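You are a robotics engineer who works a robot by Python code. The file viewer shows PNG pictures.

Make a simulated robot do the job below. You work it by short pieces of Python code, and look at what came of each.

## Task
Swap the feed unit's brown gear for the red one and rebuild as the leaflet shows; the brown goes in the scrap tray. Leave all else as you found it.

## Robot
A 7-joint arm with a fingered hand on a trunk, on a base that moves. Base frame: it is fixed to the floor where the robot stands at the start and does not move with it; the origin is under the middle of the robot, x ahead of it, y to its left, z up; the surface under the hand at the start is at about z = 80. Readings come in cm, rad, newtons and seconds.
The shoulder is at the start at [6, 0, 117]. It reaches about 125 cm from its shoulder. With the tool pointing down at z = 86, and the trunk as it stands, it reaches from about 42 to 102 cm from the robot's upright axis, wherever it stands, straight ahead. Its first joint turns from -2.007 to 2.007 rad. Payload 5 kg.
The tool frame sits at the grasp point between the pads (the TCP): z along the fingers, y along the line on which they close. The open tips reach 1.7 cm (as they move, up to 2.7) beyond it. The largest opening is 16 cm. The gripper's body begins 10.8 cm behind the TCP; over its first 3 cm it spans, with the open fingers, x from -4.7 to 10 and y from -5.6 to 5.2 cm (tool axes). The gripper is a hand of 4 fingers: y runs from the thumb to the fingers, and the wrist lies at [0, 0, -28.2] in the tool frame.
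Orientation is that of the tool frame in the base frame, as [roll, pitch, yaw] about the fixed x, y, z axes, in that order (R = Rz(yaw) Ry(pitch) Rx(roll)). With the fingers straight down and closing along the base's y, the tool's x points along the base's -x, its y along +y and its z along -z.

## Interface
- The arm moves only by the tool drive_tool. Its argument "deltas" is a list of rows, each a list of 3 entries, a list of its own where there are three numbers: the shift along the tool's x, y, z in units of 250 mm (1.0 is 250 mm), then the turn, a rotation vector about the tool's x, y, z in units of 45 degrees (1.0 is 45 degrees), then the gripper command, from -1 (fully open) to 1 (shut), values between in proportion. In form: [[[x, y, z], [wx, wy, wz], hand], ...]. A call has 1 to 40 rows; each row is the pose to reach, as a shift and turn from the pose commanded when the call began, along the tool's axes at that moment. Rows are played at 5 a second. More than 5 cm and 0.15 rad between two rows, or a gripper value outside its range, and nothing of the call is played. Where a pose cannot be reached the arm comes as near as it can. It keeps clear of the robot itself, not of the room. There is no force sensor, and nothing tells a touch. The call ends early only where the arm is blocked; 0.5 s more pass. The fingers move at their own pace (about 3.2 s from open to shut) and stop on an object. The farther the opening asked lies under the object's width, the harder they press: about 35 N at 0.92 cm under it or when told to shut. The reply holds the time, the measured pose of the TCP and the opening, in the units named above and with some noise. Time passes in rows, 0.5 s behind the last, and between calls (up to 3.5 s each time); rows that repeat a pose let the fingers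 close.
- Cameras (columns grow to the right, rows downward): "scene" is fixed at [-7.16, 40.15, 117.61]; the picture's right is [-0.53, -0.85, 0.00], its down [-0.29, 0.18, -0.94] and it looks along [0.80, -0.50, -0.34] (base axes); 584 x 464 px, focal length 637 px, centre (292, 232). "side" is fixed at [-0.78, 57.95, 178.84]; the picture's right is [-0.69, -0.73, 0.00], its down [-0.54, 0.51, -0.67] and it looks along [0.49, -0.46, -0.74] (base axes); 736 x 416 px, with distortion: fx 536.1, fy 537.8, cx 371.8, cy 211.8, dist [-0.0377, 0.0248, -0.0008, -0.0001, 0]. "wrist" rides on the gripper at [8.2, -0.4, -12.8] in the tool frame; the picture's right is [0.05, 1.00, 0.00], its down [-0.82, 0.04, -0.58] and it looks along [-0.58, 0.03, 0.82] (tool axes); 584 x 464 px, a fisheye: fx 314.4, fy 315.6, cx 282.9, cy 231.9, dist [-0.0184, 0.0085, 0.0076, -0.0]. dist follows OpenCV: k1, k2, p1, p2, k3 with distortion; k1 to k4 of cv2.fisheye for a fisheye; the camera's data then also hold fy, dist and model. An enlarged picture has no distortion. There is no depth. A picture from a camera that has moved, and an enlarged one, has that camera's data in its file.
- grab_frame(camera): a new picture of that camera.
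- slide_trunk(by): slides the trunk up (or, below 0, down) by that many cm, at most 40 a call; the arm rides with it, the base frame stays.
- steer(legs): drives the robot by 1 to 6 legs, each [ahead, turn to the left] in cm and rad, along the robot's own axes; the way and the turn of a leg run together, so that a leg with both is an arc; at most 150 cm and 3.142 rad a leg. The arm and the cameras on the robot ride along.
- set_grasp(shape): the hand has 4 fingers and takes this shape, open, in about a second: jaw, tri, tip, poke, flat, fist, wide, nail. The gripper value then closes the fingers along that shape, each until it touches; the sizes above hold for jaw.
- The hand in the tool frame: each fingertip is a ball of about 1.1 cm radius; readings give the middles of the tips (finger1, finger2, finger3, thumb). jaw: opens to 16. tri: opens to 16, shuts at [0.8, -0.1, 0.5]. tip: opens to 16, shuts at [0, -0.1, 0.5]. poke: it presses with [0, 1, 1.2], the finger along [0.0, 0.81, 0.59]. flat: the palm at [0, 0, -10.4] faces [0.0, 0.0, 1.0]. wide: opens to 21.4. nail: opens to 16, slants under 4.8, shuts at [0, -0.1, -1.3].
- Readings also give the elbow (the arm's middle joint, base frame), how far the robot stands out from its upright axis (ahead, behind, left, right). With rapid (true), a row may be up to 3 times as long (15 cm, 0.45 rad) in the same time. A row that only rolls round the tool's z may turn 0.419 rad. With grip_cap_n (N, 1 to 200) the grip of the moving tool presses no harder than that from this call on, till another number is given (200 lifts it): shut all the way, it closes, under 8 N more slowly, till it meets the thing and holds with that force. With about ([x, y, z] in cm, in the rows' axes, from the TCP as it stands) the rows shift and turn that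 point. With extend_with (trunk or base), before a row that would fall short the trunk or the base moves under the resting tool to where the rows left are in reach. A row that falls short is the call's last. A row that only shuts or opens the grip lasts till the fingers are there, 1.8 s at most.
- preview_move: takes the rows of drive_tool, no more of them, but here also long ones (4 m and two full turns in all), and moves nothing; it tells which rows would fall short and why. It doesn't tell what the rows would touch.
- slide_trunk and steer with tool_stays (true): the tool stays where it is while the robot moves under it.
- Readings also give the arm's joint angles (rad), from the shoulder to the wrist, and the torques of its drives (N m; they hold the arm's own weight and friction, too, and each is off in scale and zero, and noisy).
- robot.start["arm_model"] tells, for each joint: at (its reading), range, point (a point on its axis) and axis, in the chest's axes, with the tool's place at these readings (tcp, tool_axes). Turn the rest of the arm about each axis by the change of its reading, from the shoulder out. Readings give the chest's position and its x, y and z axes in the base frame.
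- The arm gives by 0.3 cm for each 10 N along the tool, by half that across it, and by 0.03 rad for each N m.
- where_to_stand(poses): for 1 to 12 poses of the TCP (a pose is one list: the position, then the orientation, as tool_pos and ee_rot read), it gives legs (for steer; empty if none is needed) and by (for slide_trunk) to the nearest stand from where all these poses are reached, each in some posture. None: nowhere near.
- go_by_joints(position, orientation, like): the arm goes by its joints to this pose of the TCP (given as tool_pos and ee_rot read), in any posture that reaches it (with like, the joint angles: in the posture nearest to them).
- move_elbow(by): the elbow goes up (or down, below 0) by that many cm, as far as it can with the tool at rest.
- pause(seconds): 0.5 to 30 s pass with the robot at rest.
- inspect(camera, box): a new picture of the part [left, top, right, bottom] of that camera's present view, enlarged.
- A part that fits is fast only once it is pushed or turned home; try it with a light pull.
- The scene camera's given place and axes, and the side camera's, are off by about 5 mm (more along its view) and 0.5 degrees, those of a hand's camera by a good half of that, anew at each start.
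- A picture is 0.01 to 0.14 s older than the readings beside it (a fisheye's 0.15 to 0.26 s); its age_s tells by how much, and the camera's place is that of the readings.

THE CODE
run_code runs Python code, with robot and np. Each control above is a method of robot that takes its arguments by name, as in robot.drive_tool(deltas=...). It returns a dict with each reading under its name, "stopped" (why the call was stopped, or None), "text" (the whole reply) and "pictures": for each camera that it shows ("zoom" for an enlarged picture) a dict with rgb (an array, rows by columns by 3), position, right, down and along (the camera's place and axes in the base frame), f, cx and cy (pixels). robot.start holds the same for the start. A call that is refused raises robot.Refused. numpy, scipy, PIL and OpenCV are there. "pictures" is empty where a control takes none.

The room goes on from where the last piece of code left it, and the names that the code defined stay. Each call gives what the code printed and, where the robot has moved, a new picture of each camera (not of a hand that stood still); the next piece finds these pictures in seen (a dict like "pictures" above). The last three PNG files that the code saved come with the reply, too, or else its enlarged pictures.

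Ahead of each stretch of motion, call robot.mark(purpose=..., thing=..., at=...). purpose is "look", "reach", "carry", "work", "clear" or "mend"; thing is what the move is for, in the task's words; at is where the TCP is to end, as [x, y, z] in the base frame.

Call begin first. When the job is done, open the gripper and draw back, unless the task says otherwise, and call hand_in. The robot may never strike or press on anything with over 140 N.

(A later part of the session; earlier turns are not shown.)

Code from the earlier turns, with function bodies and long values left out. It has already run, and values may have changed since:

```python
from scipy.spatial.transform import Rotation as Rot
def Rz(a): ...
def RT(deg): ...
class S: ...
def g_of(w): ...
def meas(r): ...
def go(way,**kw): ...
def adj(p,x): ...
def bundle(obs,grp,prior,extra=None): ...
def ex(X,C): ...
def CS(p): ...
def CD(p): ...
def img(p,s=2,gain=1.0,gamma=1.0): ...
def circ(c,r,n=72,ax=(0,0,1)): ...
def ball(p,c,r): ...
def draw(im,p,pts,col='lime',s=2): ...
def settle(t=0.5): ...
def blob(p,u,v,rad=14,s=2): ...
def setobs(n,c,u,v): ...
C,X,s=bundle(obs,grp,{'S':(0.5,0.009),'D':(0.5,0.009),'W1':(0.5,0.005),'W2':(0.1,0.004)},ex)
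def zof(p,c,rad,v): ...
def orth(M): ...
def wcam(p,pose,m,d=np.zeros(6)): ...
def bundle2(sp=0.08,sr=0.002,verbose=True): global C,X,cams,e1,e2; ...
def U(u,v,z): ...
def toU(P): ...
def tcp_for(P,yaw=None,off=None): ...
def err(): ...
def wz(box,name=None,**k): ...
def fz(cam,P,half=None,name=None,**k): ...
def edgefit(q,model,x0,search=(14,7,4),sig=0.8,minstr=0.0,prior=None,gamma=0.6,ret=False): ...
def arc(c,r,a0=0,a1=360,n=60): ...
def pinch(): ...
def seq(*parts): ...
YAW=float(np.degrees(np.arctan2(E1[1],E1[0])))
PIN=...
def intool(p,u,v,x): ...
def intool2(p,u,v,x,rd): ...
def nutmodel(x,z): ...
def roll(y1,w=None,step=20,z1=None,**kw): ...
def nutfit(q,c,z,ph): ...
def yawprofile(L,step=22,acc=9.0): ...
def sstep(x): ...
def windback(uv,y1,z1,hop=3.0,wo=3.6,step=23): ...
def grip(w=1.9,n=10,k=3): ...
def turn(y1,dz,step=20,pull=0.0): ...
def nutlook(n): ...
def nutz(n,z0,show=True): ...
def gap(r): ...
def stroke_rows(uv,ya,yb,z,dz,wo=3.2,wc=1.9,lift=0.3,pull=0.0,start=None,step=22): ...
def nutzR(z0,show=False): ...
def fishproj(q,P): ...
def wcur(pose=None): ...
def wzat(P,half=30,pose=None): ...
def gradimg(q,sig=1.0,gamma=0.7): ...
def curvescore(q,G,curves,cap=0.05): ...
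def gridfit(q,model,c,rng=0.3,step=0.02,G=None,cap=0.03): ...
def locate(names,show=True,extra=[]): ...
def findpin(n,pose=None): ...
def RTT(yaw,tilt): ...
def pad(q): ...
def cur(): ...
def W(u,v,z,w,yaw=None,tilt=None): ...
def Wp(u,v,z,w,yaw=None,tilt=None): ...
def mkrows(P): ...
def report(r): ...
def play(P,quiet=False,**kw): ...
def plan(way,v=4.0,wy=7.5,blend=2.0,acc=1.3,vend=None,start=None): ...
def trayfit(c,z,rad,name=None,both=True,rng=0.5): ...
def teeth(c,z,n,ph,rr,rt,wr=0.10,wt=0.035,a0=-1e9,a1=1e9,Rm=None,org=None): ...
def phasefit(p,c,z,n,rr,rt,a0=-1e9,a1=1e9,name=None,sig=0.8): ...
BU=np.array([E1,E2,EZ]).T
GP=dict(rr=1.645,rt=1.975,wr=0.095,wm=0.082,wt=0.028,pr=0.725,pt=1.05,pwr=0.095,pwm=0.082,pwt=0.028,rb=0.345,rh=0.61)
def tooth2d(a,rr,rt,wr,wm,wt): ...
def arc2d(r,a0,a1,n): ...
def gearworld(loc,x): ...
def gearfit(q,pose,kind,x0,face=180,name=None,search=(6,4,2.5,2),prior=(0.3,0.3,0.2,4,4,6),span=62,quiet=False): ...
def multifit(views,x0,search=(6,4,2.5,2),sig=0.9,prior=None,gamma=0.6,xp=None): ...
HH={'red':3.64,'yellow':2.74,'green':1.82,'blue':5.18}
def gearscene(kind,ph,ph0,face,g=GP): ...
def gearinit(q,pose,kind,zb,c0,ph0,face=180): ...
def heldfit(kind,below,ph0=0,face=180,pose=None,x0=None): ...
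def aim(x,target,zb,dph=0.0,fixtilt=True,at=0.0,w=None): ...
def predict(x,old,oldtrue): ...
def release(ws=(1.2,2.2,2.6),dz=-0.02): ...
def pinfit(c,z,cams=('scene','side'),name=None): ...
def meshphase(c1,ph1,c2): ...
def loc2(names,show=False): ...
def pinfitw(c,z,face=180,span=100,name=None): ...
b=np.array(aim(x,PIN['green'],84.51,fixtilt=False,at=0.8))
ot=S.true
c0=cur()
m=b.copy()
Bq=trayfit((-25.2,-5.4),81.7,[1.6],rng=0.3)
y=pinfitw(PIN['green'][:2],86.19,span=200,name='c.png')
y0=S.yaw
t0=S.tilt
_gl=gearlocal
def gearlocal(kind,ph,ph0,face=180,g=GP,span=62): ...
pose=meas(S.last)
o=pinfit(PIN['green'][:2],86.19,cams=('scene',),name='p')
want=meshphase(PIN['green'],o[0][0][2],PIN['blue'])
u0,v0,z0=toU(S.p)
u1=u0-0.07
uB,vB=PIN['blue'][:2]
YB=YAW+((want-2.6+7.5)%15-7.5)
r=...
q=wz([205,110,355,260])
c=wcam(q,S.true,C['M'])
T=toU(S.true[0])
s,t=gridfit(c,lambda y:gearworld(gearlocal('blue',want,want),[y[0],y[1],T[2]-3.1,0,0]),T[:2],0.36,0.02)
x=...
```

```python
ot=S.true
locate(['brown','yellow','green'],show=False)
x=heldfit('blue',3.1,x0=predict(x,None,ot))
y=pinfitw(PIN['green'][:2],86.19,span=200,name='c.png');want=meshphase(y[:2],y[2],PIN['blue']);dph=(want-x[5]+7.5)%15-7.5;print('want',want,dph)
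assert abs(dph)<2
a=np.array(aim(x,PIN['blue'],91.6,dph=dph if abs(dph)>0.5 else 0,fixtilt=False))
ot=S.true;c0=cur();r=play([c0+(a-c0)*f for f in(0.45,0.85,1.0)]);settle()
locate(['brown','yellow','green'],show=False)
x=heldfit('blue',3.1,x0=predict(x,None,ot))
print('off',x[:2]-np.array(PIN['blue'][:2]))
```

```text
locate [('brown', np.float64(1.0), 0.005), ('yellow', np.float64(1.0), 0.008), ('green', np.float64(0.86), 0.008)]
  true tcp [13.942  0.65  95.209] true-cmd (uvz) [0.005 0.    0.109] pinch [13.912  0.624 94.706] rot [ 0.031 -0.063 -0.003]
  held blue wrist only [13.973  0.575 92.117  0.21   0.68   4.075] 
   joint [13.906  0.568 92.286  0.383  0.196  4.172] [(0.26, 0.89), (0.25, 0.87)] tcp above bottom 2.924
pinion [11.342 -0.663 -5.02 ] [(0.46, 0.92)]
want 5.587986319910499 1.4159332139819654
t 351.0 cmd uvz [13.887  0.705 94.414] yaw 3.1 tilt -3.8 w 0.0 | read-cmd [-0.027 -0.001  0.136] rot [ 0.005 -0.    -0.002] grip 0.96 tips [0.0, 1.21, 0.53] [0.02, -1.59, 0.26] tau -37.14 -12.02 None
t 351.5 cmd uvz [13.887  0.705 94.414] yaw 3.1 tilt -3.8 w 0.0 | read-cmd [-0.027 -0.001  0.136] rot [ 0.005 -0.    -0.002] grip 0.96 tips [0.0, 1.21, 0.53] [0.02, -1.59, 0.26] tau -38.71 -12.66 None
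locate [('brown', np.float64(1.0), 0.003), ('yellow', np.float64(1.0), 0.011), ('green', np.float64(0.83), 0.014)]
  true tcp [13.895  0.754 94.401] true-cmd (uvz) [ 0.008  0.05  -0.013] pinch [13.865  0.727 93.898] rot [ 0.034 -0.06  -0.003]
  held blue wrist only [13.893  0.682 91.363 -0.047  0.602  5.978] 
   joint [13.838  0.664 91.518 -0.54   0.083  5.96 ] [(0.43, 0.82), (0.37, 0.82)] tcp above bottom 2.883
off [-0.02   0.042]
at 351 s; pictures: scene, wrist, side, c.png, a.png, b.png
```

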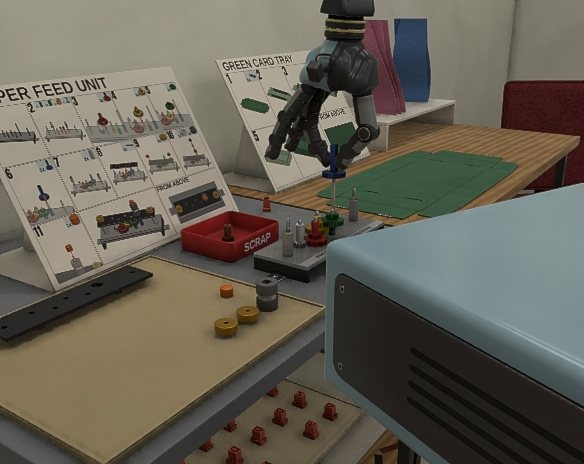

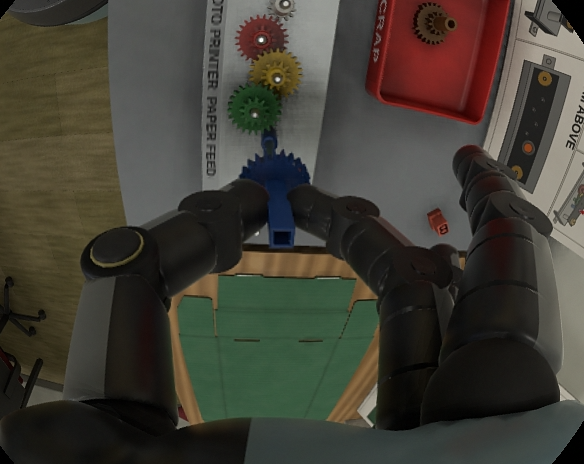

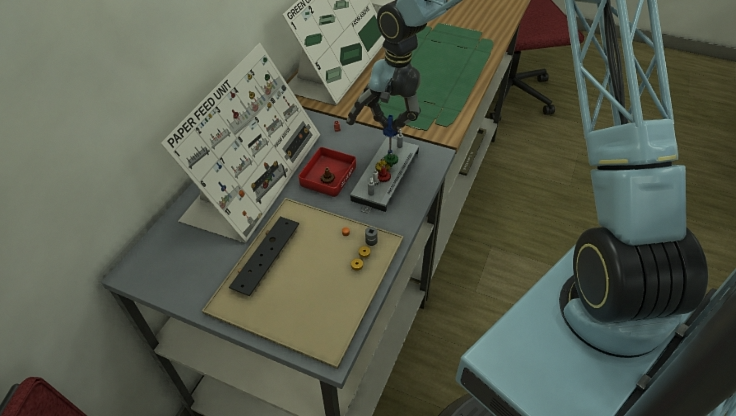

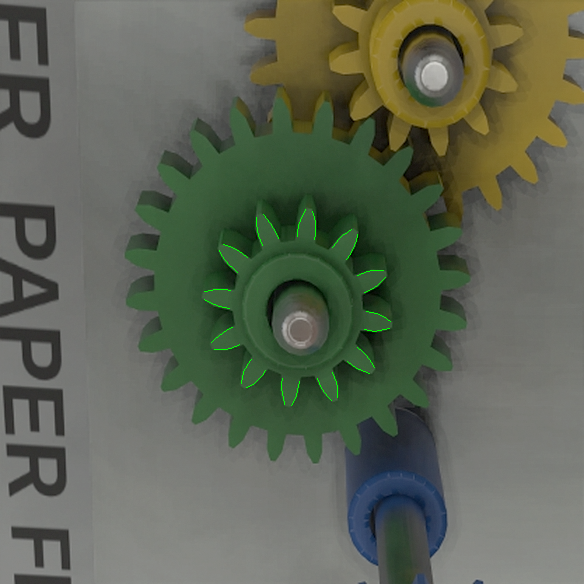

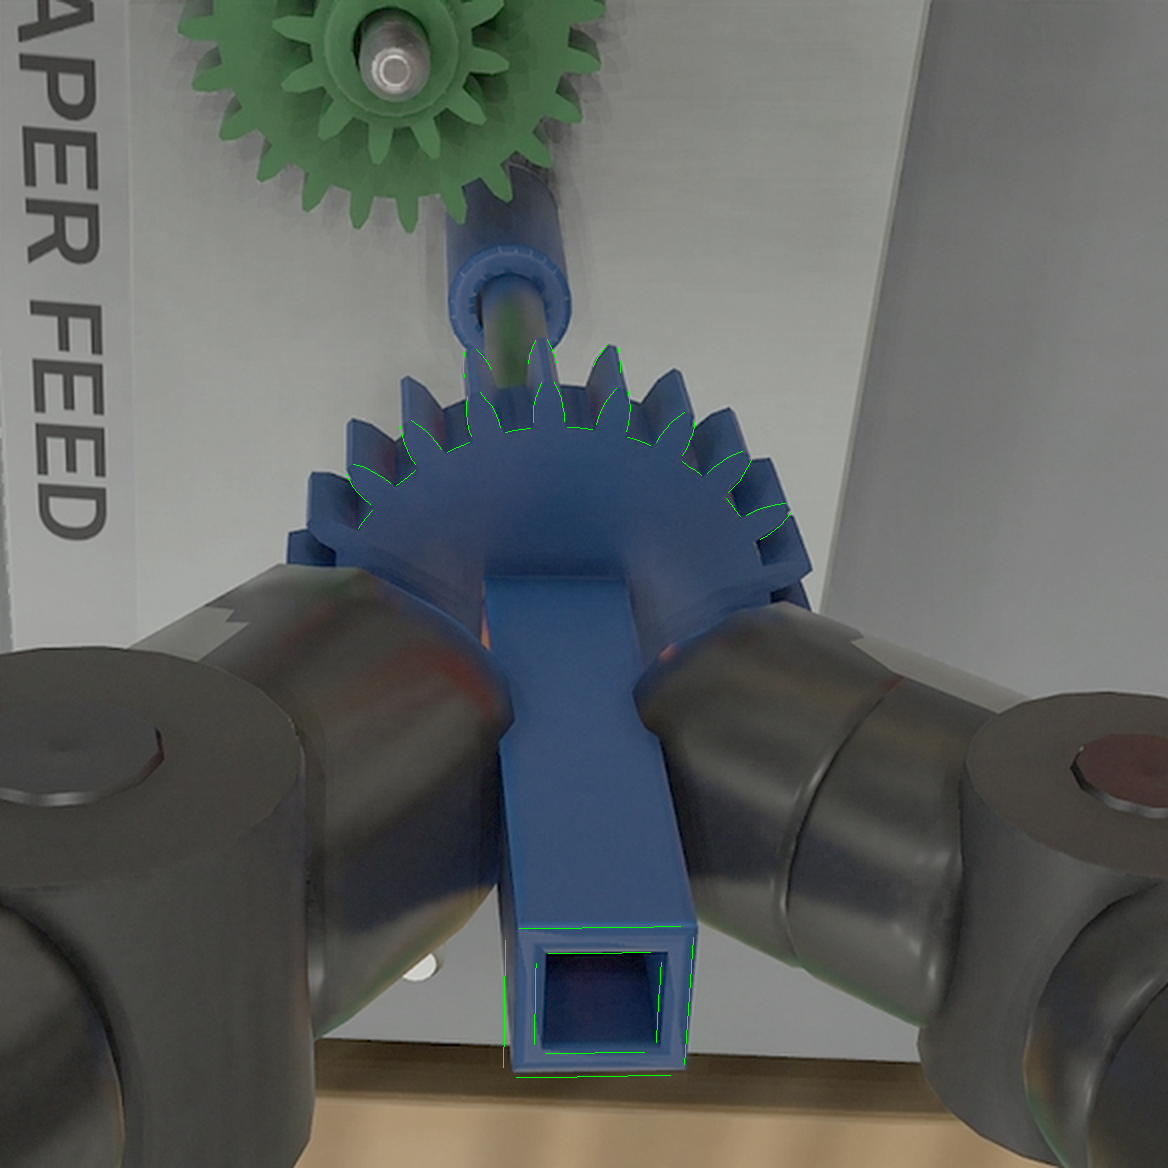

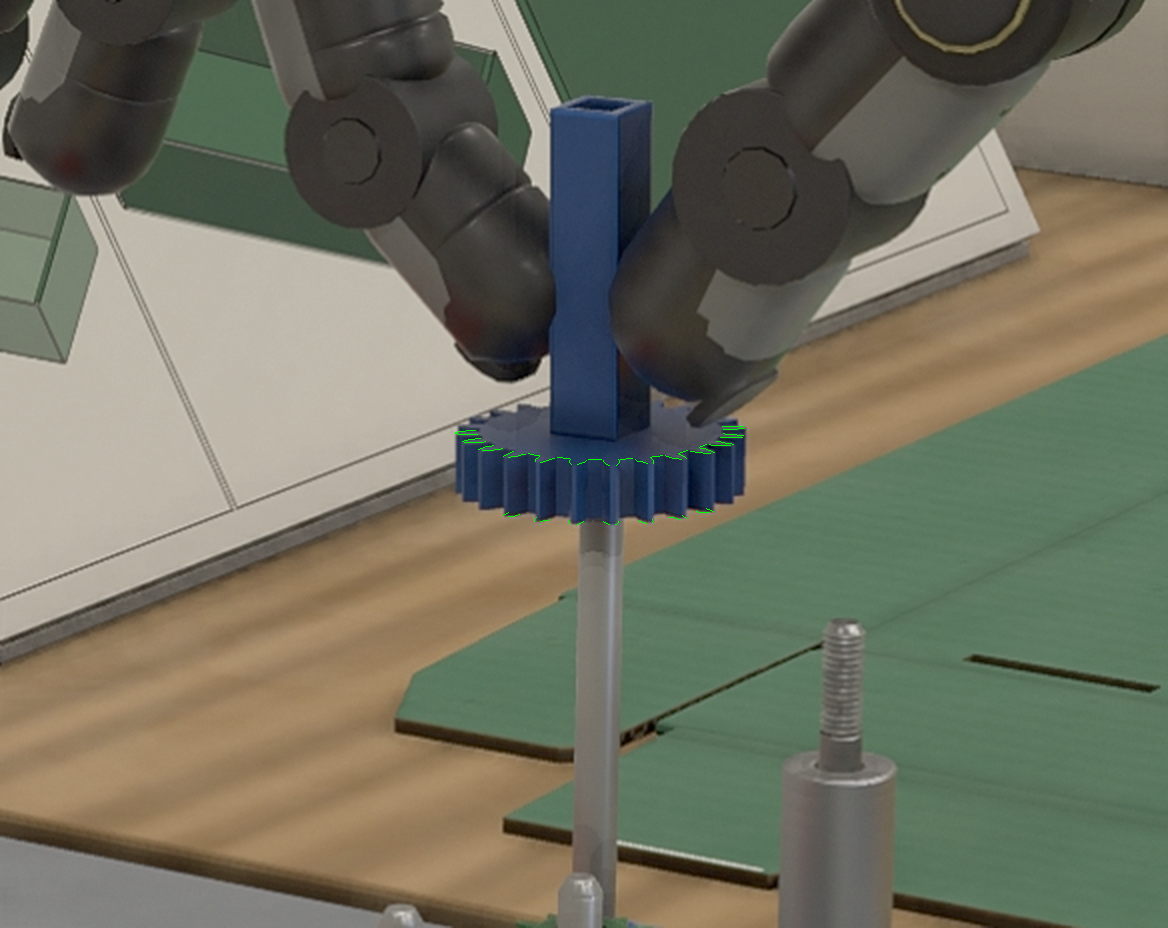

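```python
x0=x.copy();x0[3]=-1.1;x0[1]-=0.02
x=heldfit('blue',2.95,x0=x0)
a=np.array(aim(x,PIN['blue'],91.48));b=np.array(aim(x,PIN['blue'],90.5));print(toU(a[:3]),a[5]);TILT=a[5]
assert abs(a[5]-S.tilt)<1.6 and np.abs(toU(a[:3])-toU(S.p)).max()<0.2
ot=S.true;c0=cur()
r=play([c0+(a-c0)*0.6,a,a+(b-a)*0.25,a+(b-a)*0.6,b]);settle()
locate(['brown','yellow','green'],show=False)
x=heldfit('blue',2.95,x0=predict(x,None,ot))
```

```text
held blue wrist only [13.911  0.659 91.326 -1.263  0.631  5.472] 
   joint [13.84   0.655 91.511 -1.023  0.106  5.773] [(0.37, 0.84), (0.25, 0.89)] tcp above bottom 2.89
[13.907  0.621 94.385] -4.8157319631282665
t 352.8 cmd uvz [13.907  0.621 93.405] yaw 3.1 tilt -4.8157319631282665 w 0.0 | read-cmd [-0.001  0.139  0.115] rot [-0.002  0.003 -0.002] grip 0.95 tips [0.0, 1.21, 0.53] [0.02, -1.59, 0.26] tau -38.78 -10.8 None
t 353.3 cmd uvz [13.907  0.621 93.405] yaw 3.1 tilt -4.8157319631282665 w 0.0 | read-cmd [-0.02   0.147  0.115] rot [-0.002  0.003 -0.002] grip 0.95 tips [0.0, 1.21, 0.53] [0.02, -1.59, 0.26] tau -39.06 -11.88 None
locate [('brown', np.float64(1.0), 0.004), ('yellow', np.float64(1.0), 0.005), ('green', np.float64(0.79), 0.009)]
  true tcp [13.937  0.733 93.376] true-cmd (uvz) [ 0.029  0.112 -0.028] pinch [13.908  0.711 92.873] rot [ 0.036 -0.072 -0.001]
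  held blue wrist only [13.912  0.655 90.333 -0.971  0.944  5.675] 
   joint [13.866  0.649 90.433 -0.891  1.055  5.843] [(0.27, 0.84), (0.25, 0.86)] tcp above bottom 2.944
at 353 s; pictures: scene, wrist, side, a.png, b.png
```

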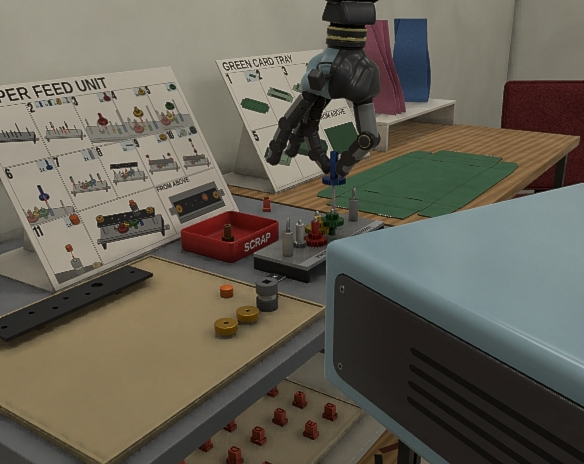

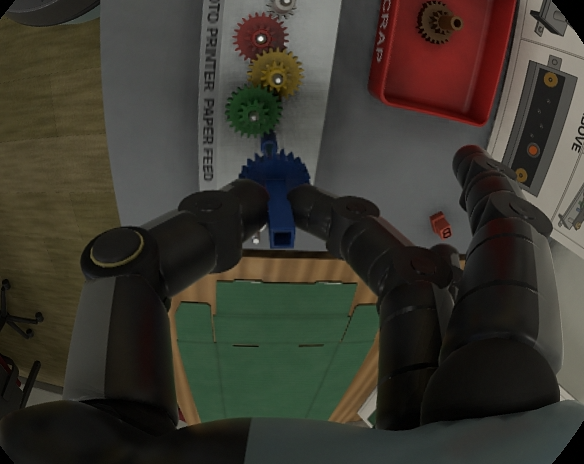

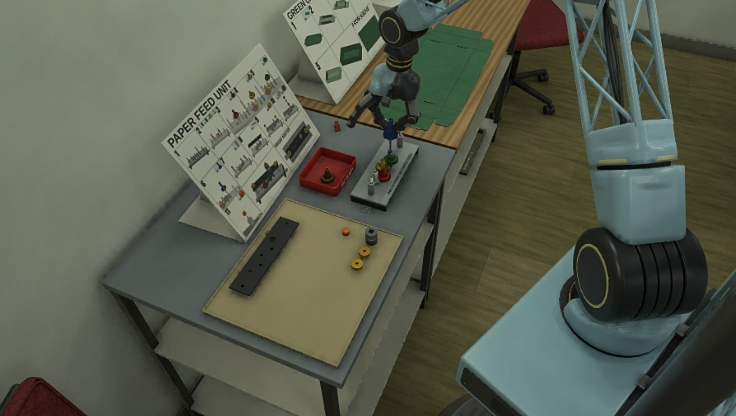

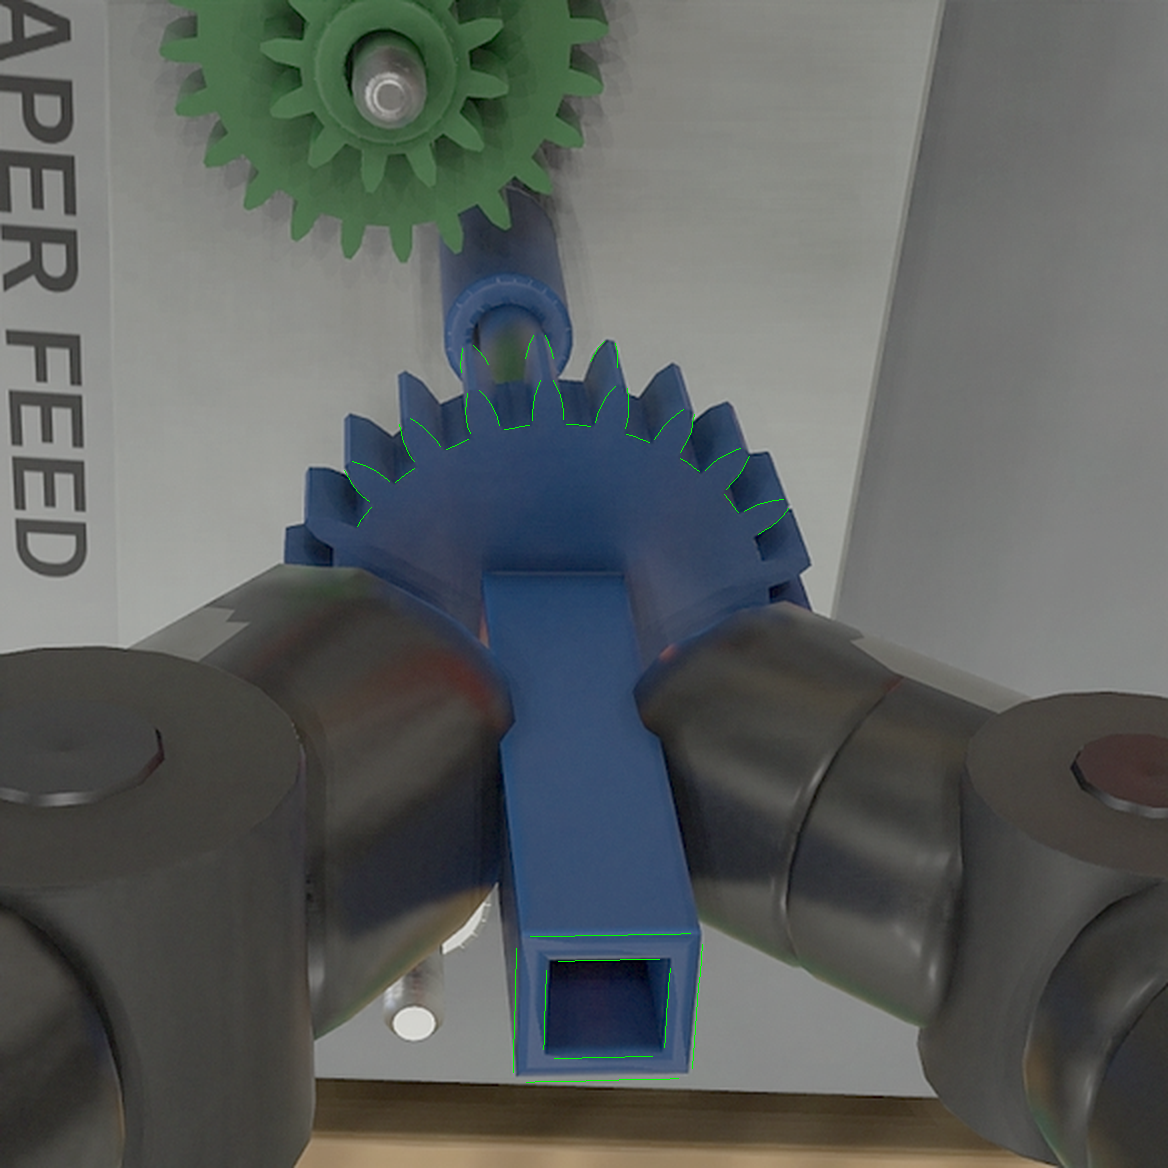

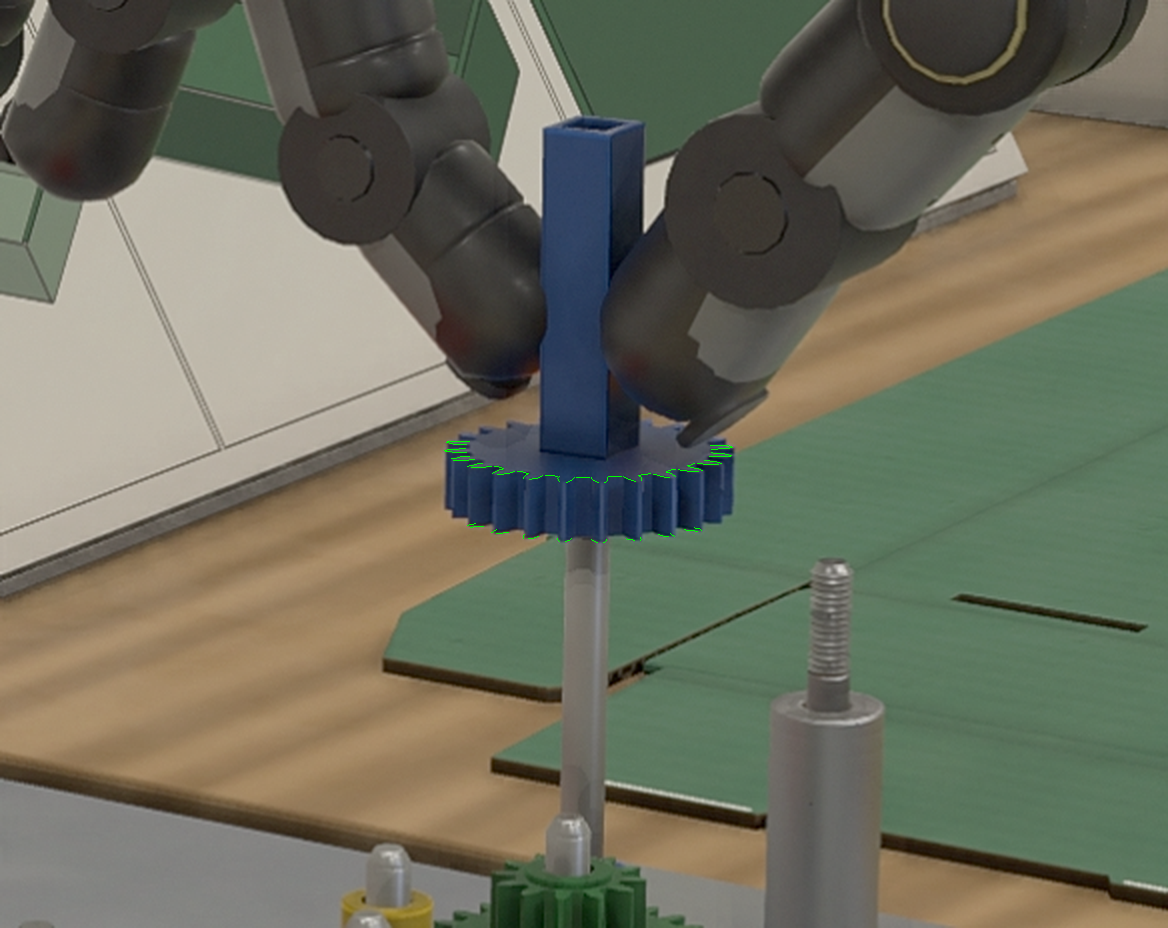

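```python
b=np.array(aim(x,PIN['blue'],85.40,fixtilt=False,at=2.5));ot=S.true;c0=cur()
m=b.copy();m[2]=c0[2]-0.7
r=go([m,b],v=0.8,acc=0.25,blend=0.1,vend=0.08);settle()
locate(['brown','yellow','green'],show=False)
x0=predict(x,None,ot);x0[:2]=PIN['blue'][:2];x0[3:5]=0
x=heldfit('blue',2.95,x0=x0)
```

```text
t 356.0 cmd uvz [13.853  0.555 88.373] yaw 3.1 tilt -4.8157319631282665 w 0.0 | read-cmd [-0.064  0.06   0.087] rot [ 0.     0.002 -0.001] grip 0.96 tips [-0.05, 1.3, 0.49] [0.02, -1.59, 0.26] tau -38.92 -9.88 None
t 356.5 cmd uvz [13.853  0.555 88.373] yaw 3.1 tilt -4.8157319631282665 w 0.0 | read-cmd [-0.078  0.054  0.087] rot [ 0.     0.002 -0.001] grip 0.96 tips [-0.05, 1.3, 0.49] [0.02, -1.59, 0.26] tau -39.71 -10.25 None
locate [('brown', np.float64(1.0), 0.001), ('yellow', np.float64(0.92), 0.044), ('green', np.float64(0.68), 0.023)]
  true tcp [13.845  0.596 88.488] true-cmd (uvz) [-0.008  0.041  0.115] pinch [13.816  0.576 87.985] rot [ 0.037 -0.073  0.002]
  held blue wrist only [13.852  0.614 85.462  0.01   0.298  5.746] 
   joint [13.883  0.623 85.382  0.039  0.513  5.797] [(0.25, 0.94), (0.28, 0.85)] tcp above bottom 3.106
at 357 s; pictures: scene, wrist, side, a.png, b.png
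```

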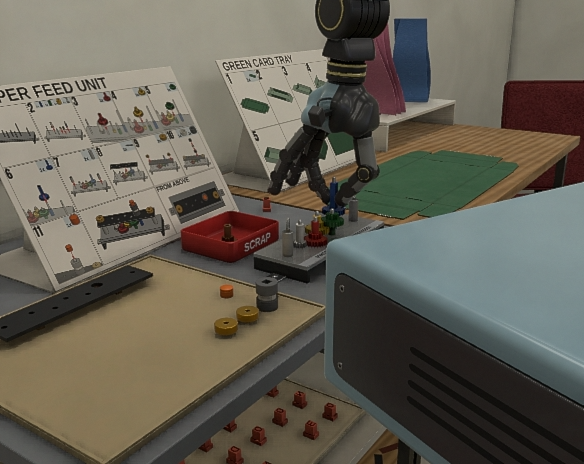

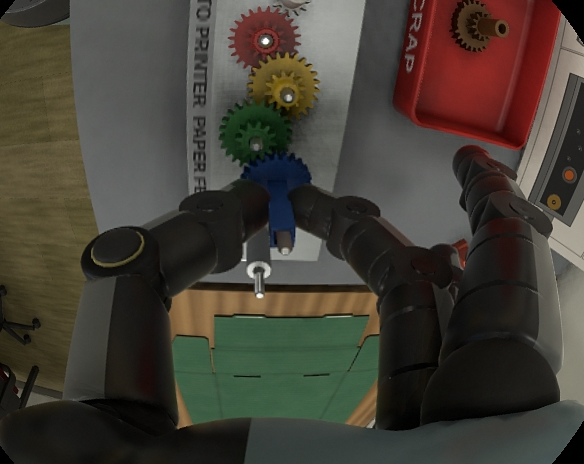

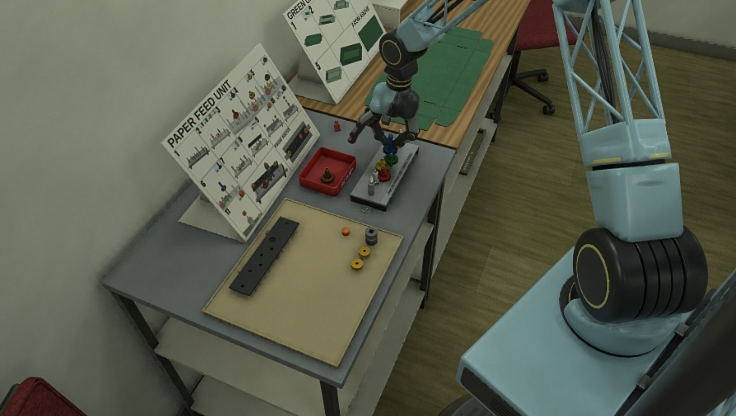

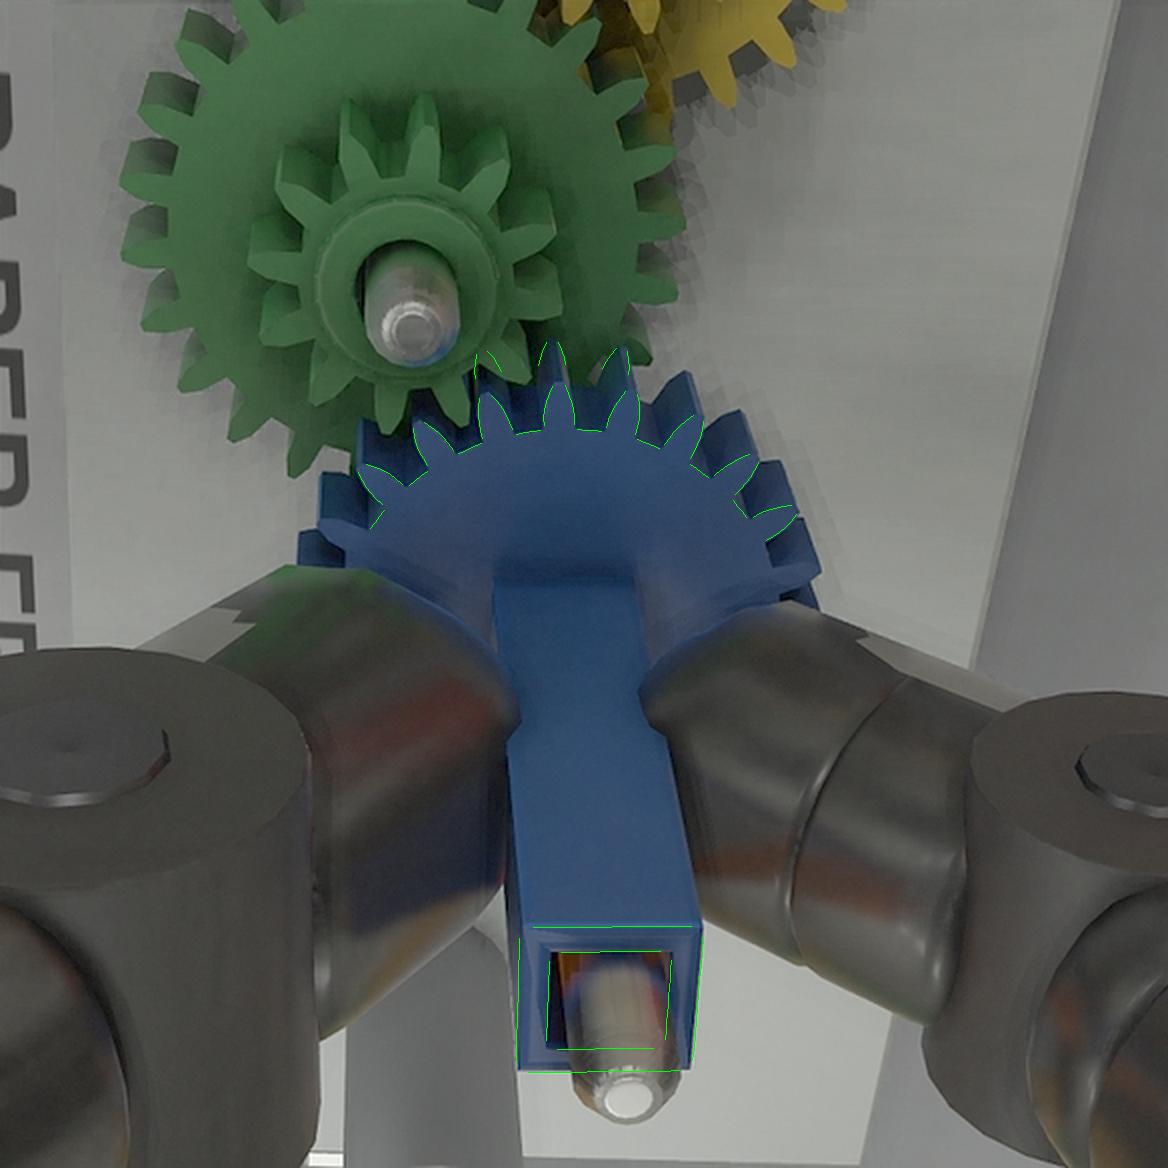

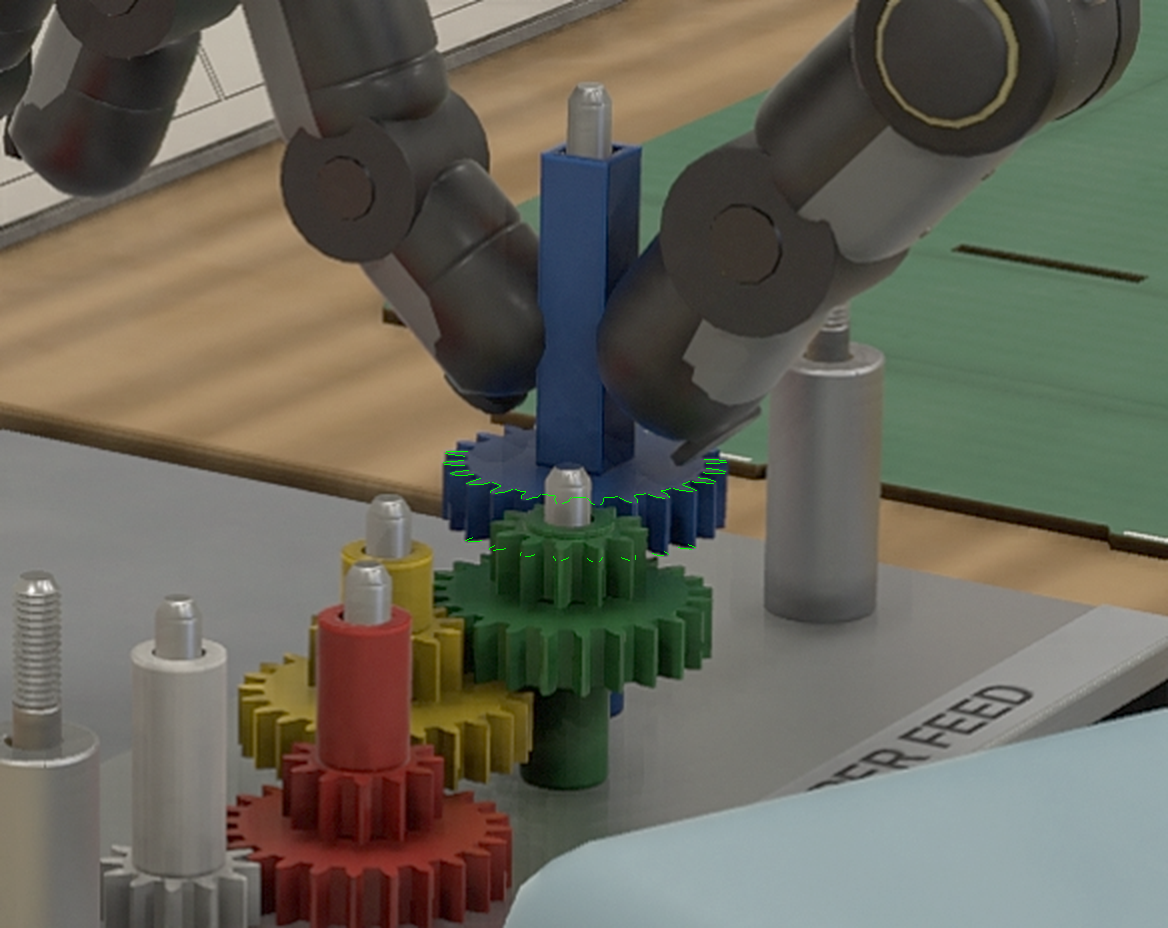

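```python
BLUEPH=x[5]+GP['sq'];print('shaft angle',BLUEPH)
PD=dict(u0=-1.39,u1=20.86,hw=2.595,rh=0.385,rb=0.765)
def platelocal(holes=None,edges=(0,1,2,3),pd=None,segs=None):
    pd=PD if pd is None else pd;out=[];z3=lambda a:np.c_[a,np.zeros(len(a))]
    for n in (PIN if holes is None else holes):
        out.append(z3(arc2d(pd['rb'] if n=='blue' else pd['rh'],0,360,37)+np.array(PIN[n][:2])))
    for a,b in (segs or [(pd['u0']+.3,pd['u1']-.3)]):
        s=np.linspace(a,b,int((b-a)*4)+2)
        if 0 in edges: out.append(z3(np.c_[s,0*s-pd['hw']]))
        if 1 in edges: out.append(z3(np.c_[s,0*s+pd['hw']]))
    t=np.linspace(-2.3,2.3,20)
    if 2 in edges: out.append(z3(np.c_[0*t+pd['u0'],t]))
    if 3 in edges: out.append(z3(np.c_[0*t+pd['u1'],t]))
    return out
PC=np.array([9.733,0,0])
def plateworld(loc,x):
    """x: u,v,z of the top face's middle; turns about u, v, z in deg"""
    Rm=BU@Rot.from_rotvec(np.radians(x[3:6])).as_matrix();c=U(*x[:3]);return [c+(a-PC)@Rm.T for a in loc]
xp=np.array([-36.28+9.733,14.87,82.43,0,0,-0.1])
views=[]
for cam,uu in(('scene',-33),('scene',-21),('side',-32),('side',-21)):
    p=fz(cam,U(uu,14.9,82.4),half=55 if cam=='scene' else 61)
    L=platelocal(edges=(1,3));views.append((p,lambda y,L=L:plateworld(L,y),1))
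xp,st=multifit(views,xp,search=(6,4,2.5,2),prior=(.3,.3,.3,1,1,1));print(np.round(xp,3),st)
for (p,m,_),nm in zip(views[1:],('a.png','b.png','c.png')):
    im=img(p,gamma=0.6)
    for a in plateworld(platelocal(),xp): draw(im,p,a)
    im.save(nm)
```

```text
shaft angle 3.497132431985479
[-26.547  14.822  82.438   0.03   -0.066  -0.197] [(0.25, 0.97), (0.24, 0.95), (0.25, 0.99), (0.25, 0.99)]
at 357 s; pictures: a.png, b.png, c.png
```

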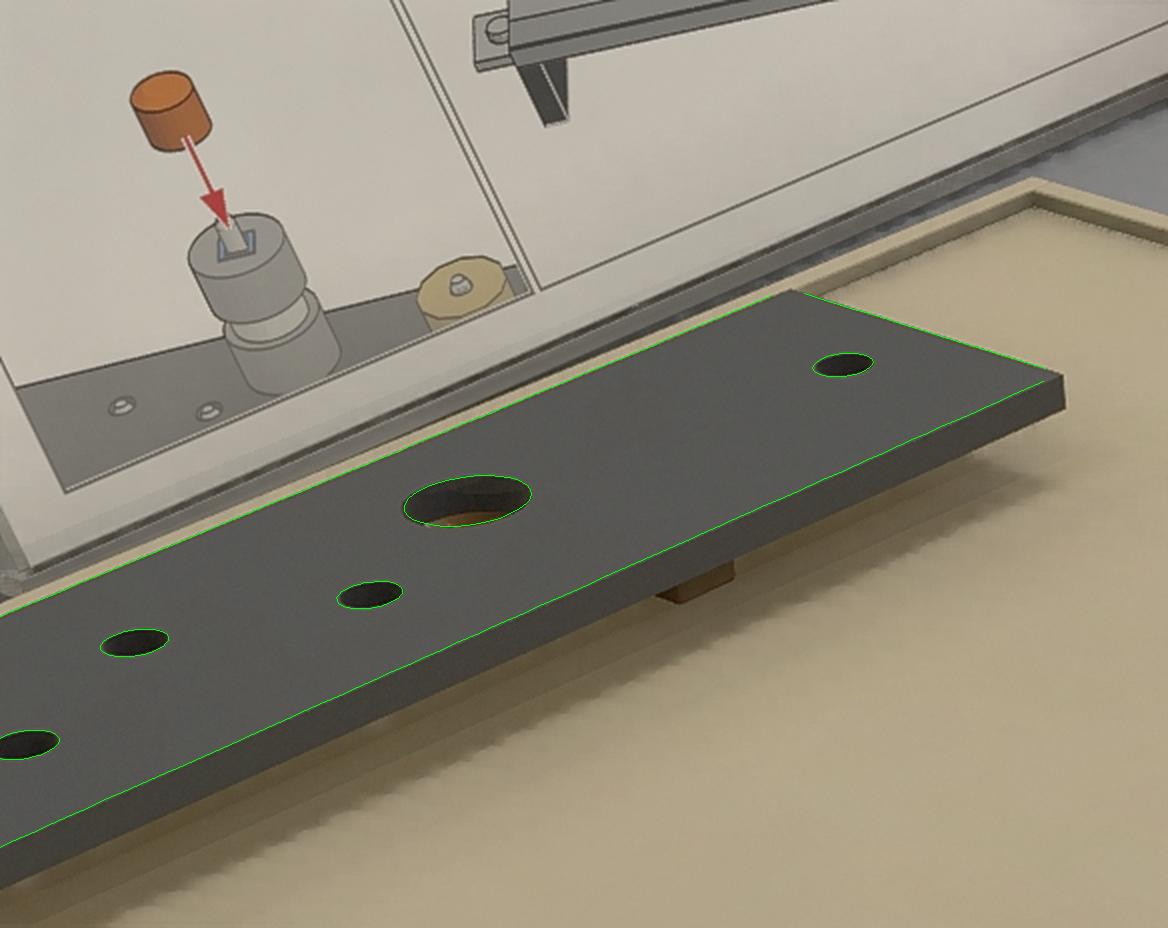

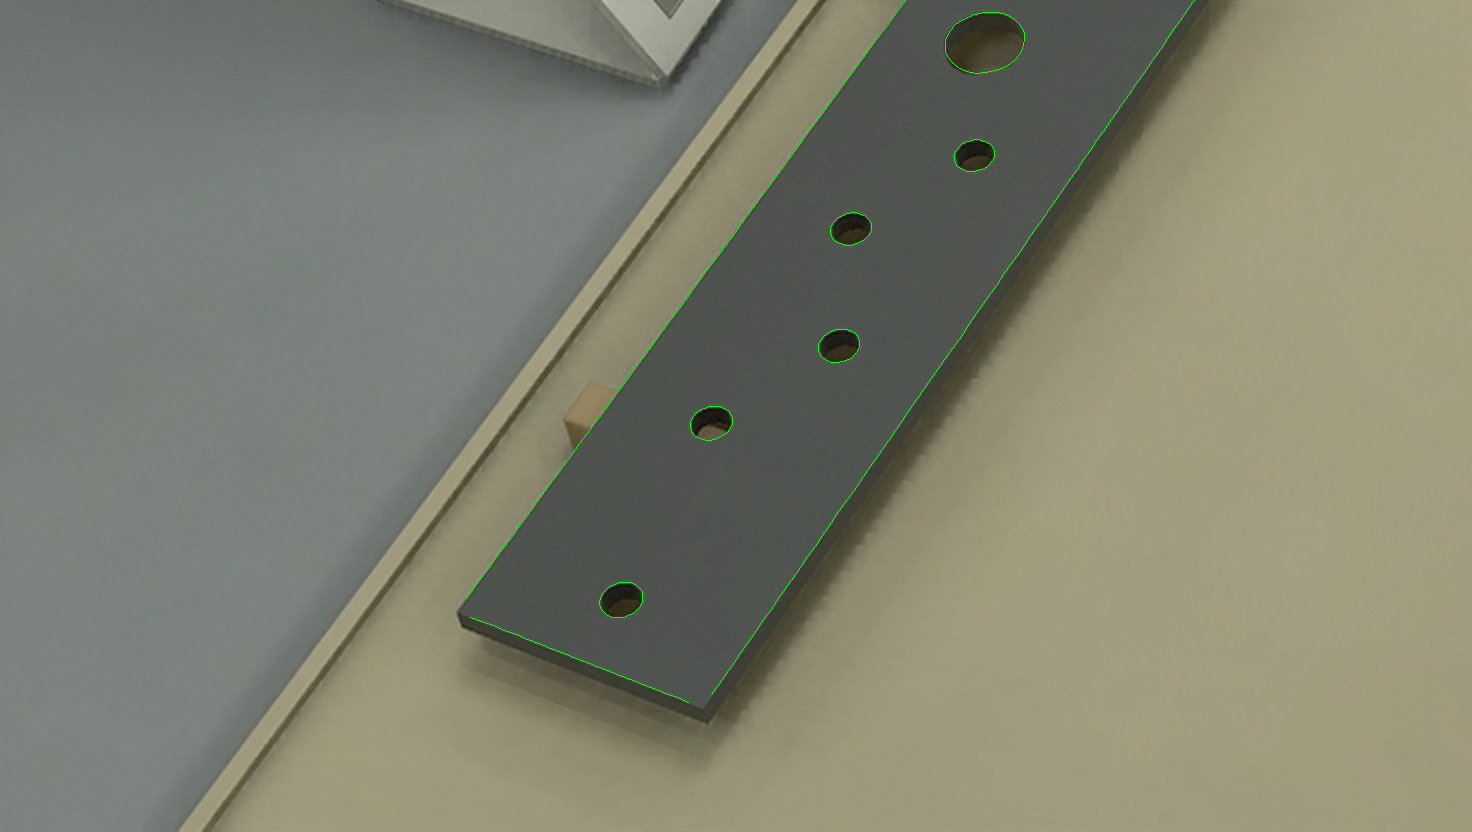

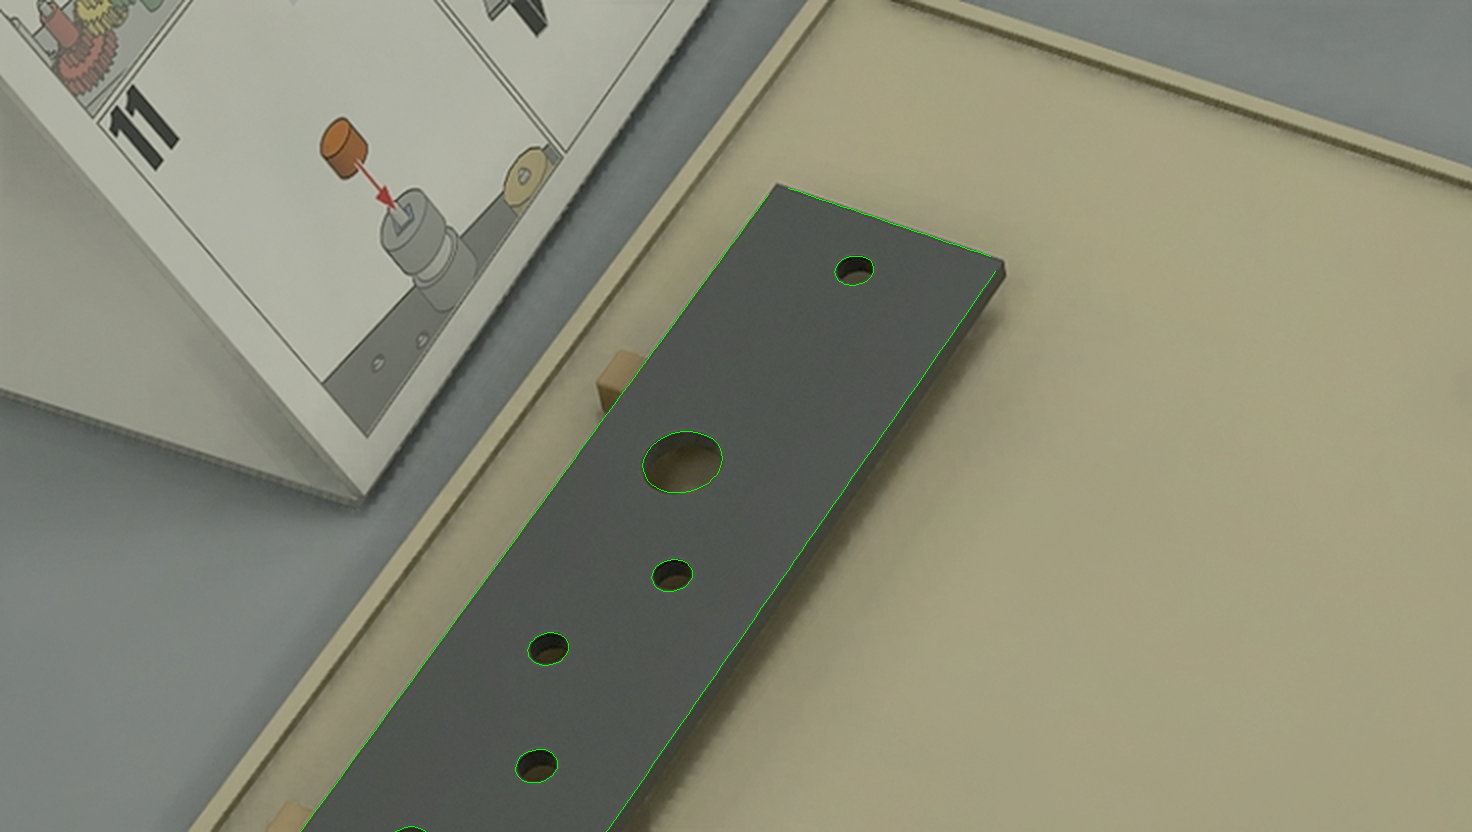

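```python
u0,v0,z0=toU(S.p)
robot.mark(purpose='clear',thing='blue gear',at=[float(a) for a in U(u0-3,v0+1,95.5)])
release((1.0,2.0,2.6),dz=-0.03);y0=S.yaw;t0=S.tilt;TILT=0.0
r=go([W(u0,v0,94.6,3.2,y0,t0),W(u0-3,v0+1,95.8,4.5,YAW,-2)],v=3.0,blend=1.2,acc=1.0)
pu,pv=xp[0]-0.733,xp[1]+0.04;YP=YAW+xp[5]
robot.mark(purpose='reach',thing='top plate',at=[float(a) for a in U(pu,pv,82.6)])
r=robot.set_grasp(shape='jaw');S.w=16;S.last=r
r=go([W(-12,9,94.5,9.0,YP),W(pu,pv,91,6.2,YP),W(pu,pv,82.62,6.2,YP)],v=3.5,blend=3.0,acc=1.0,vend=0.35);settle()
print(S.last['fingertips'])
p=fz('scene',U(pu,pv,82.5),half=65,name='b.png',gamma=0.6)
p=fz('side',U(pu,pv,82.5),name='c.png',gamma=0.6)
q=wz([165,60,405,300],'a.png',gamma=0.6)
```

```text
t 360.1 cmd uvz [10.853  1.555 95.8  ] yaw 0.0 tilt -2.0 w 4.5 | read-cmd [ 0.006 -0.058  0.   ] rot [ 0.002 -0.005  0.004] grip 4.19 tips [0.01, 3.21, 0.72] [-0.03, -3.42, 0.45] tau -37.39 -11.87 None
t 365.7 cmd uvz [-27.28   14.862  82.62 ] yaw -0.2 tilt 0.0 w 6.2 | read-cmd [0.    0.067 0.06 ] rot [ 0.001 -0.002  0.004] grip 6.23 tips [0.09, 4.19, 0.64] [-0.02, -4.32, 0.44] tau -40.76 -11.03 None
t 366.2 cmd uvz [-27.28   14.862  82.62 ] yaw -0.2 tilt 0.0 w 6.2 | read-cmd [-0.024  0.088  0.04 ] rot [ 0.002 -0.004  0.002] grip 6.24 tips [0.09, 4.19, 0.64] [-0.02, -4.32, 0.44] tau -40.27 -10.29 None
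[[2.98, 4.21, 0.52], [0.09, 4.19, 0.64], [-2.96, 4.06, 0.54], [-0.02, -4.32, 0.44]]
at 366 s; pictures: scene, wrist, side, b.png, c.png, a.png
```

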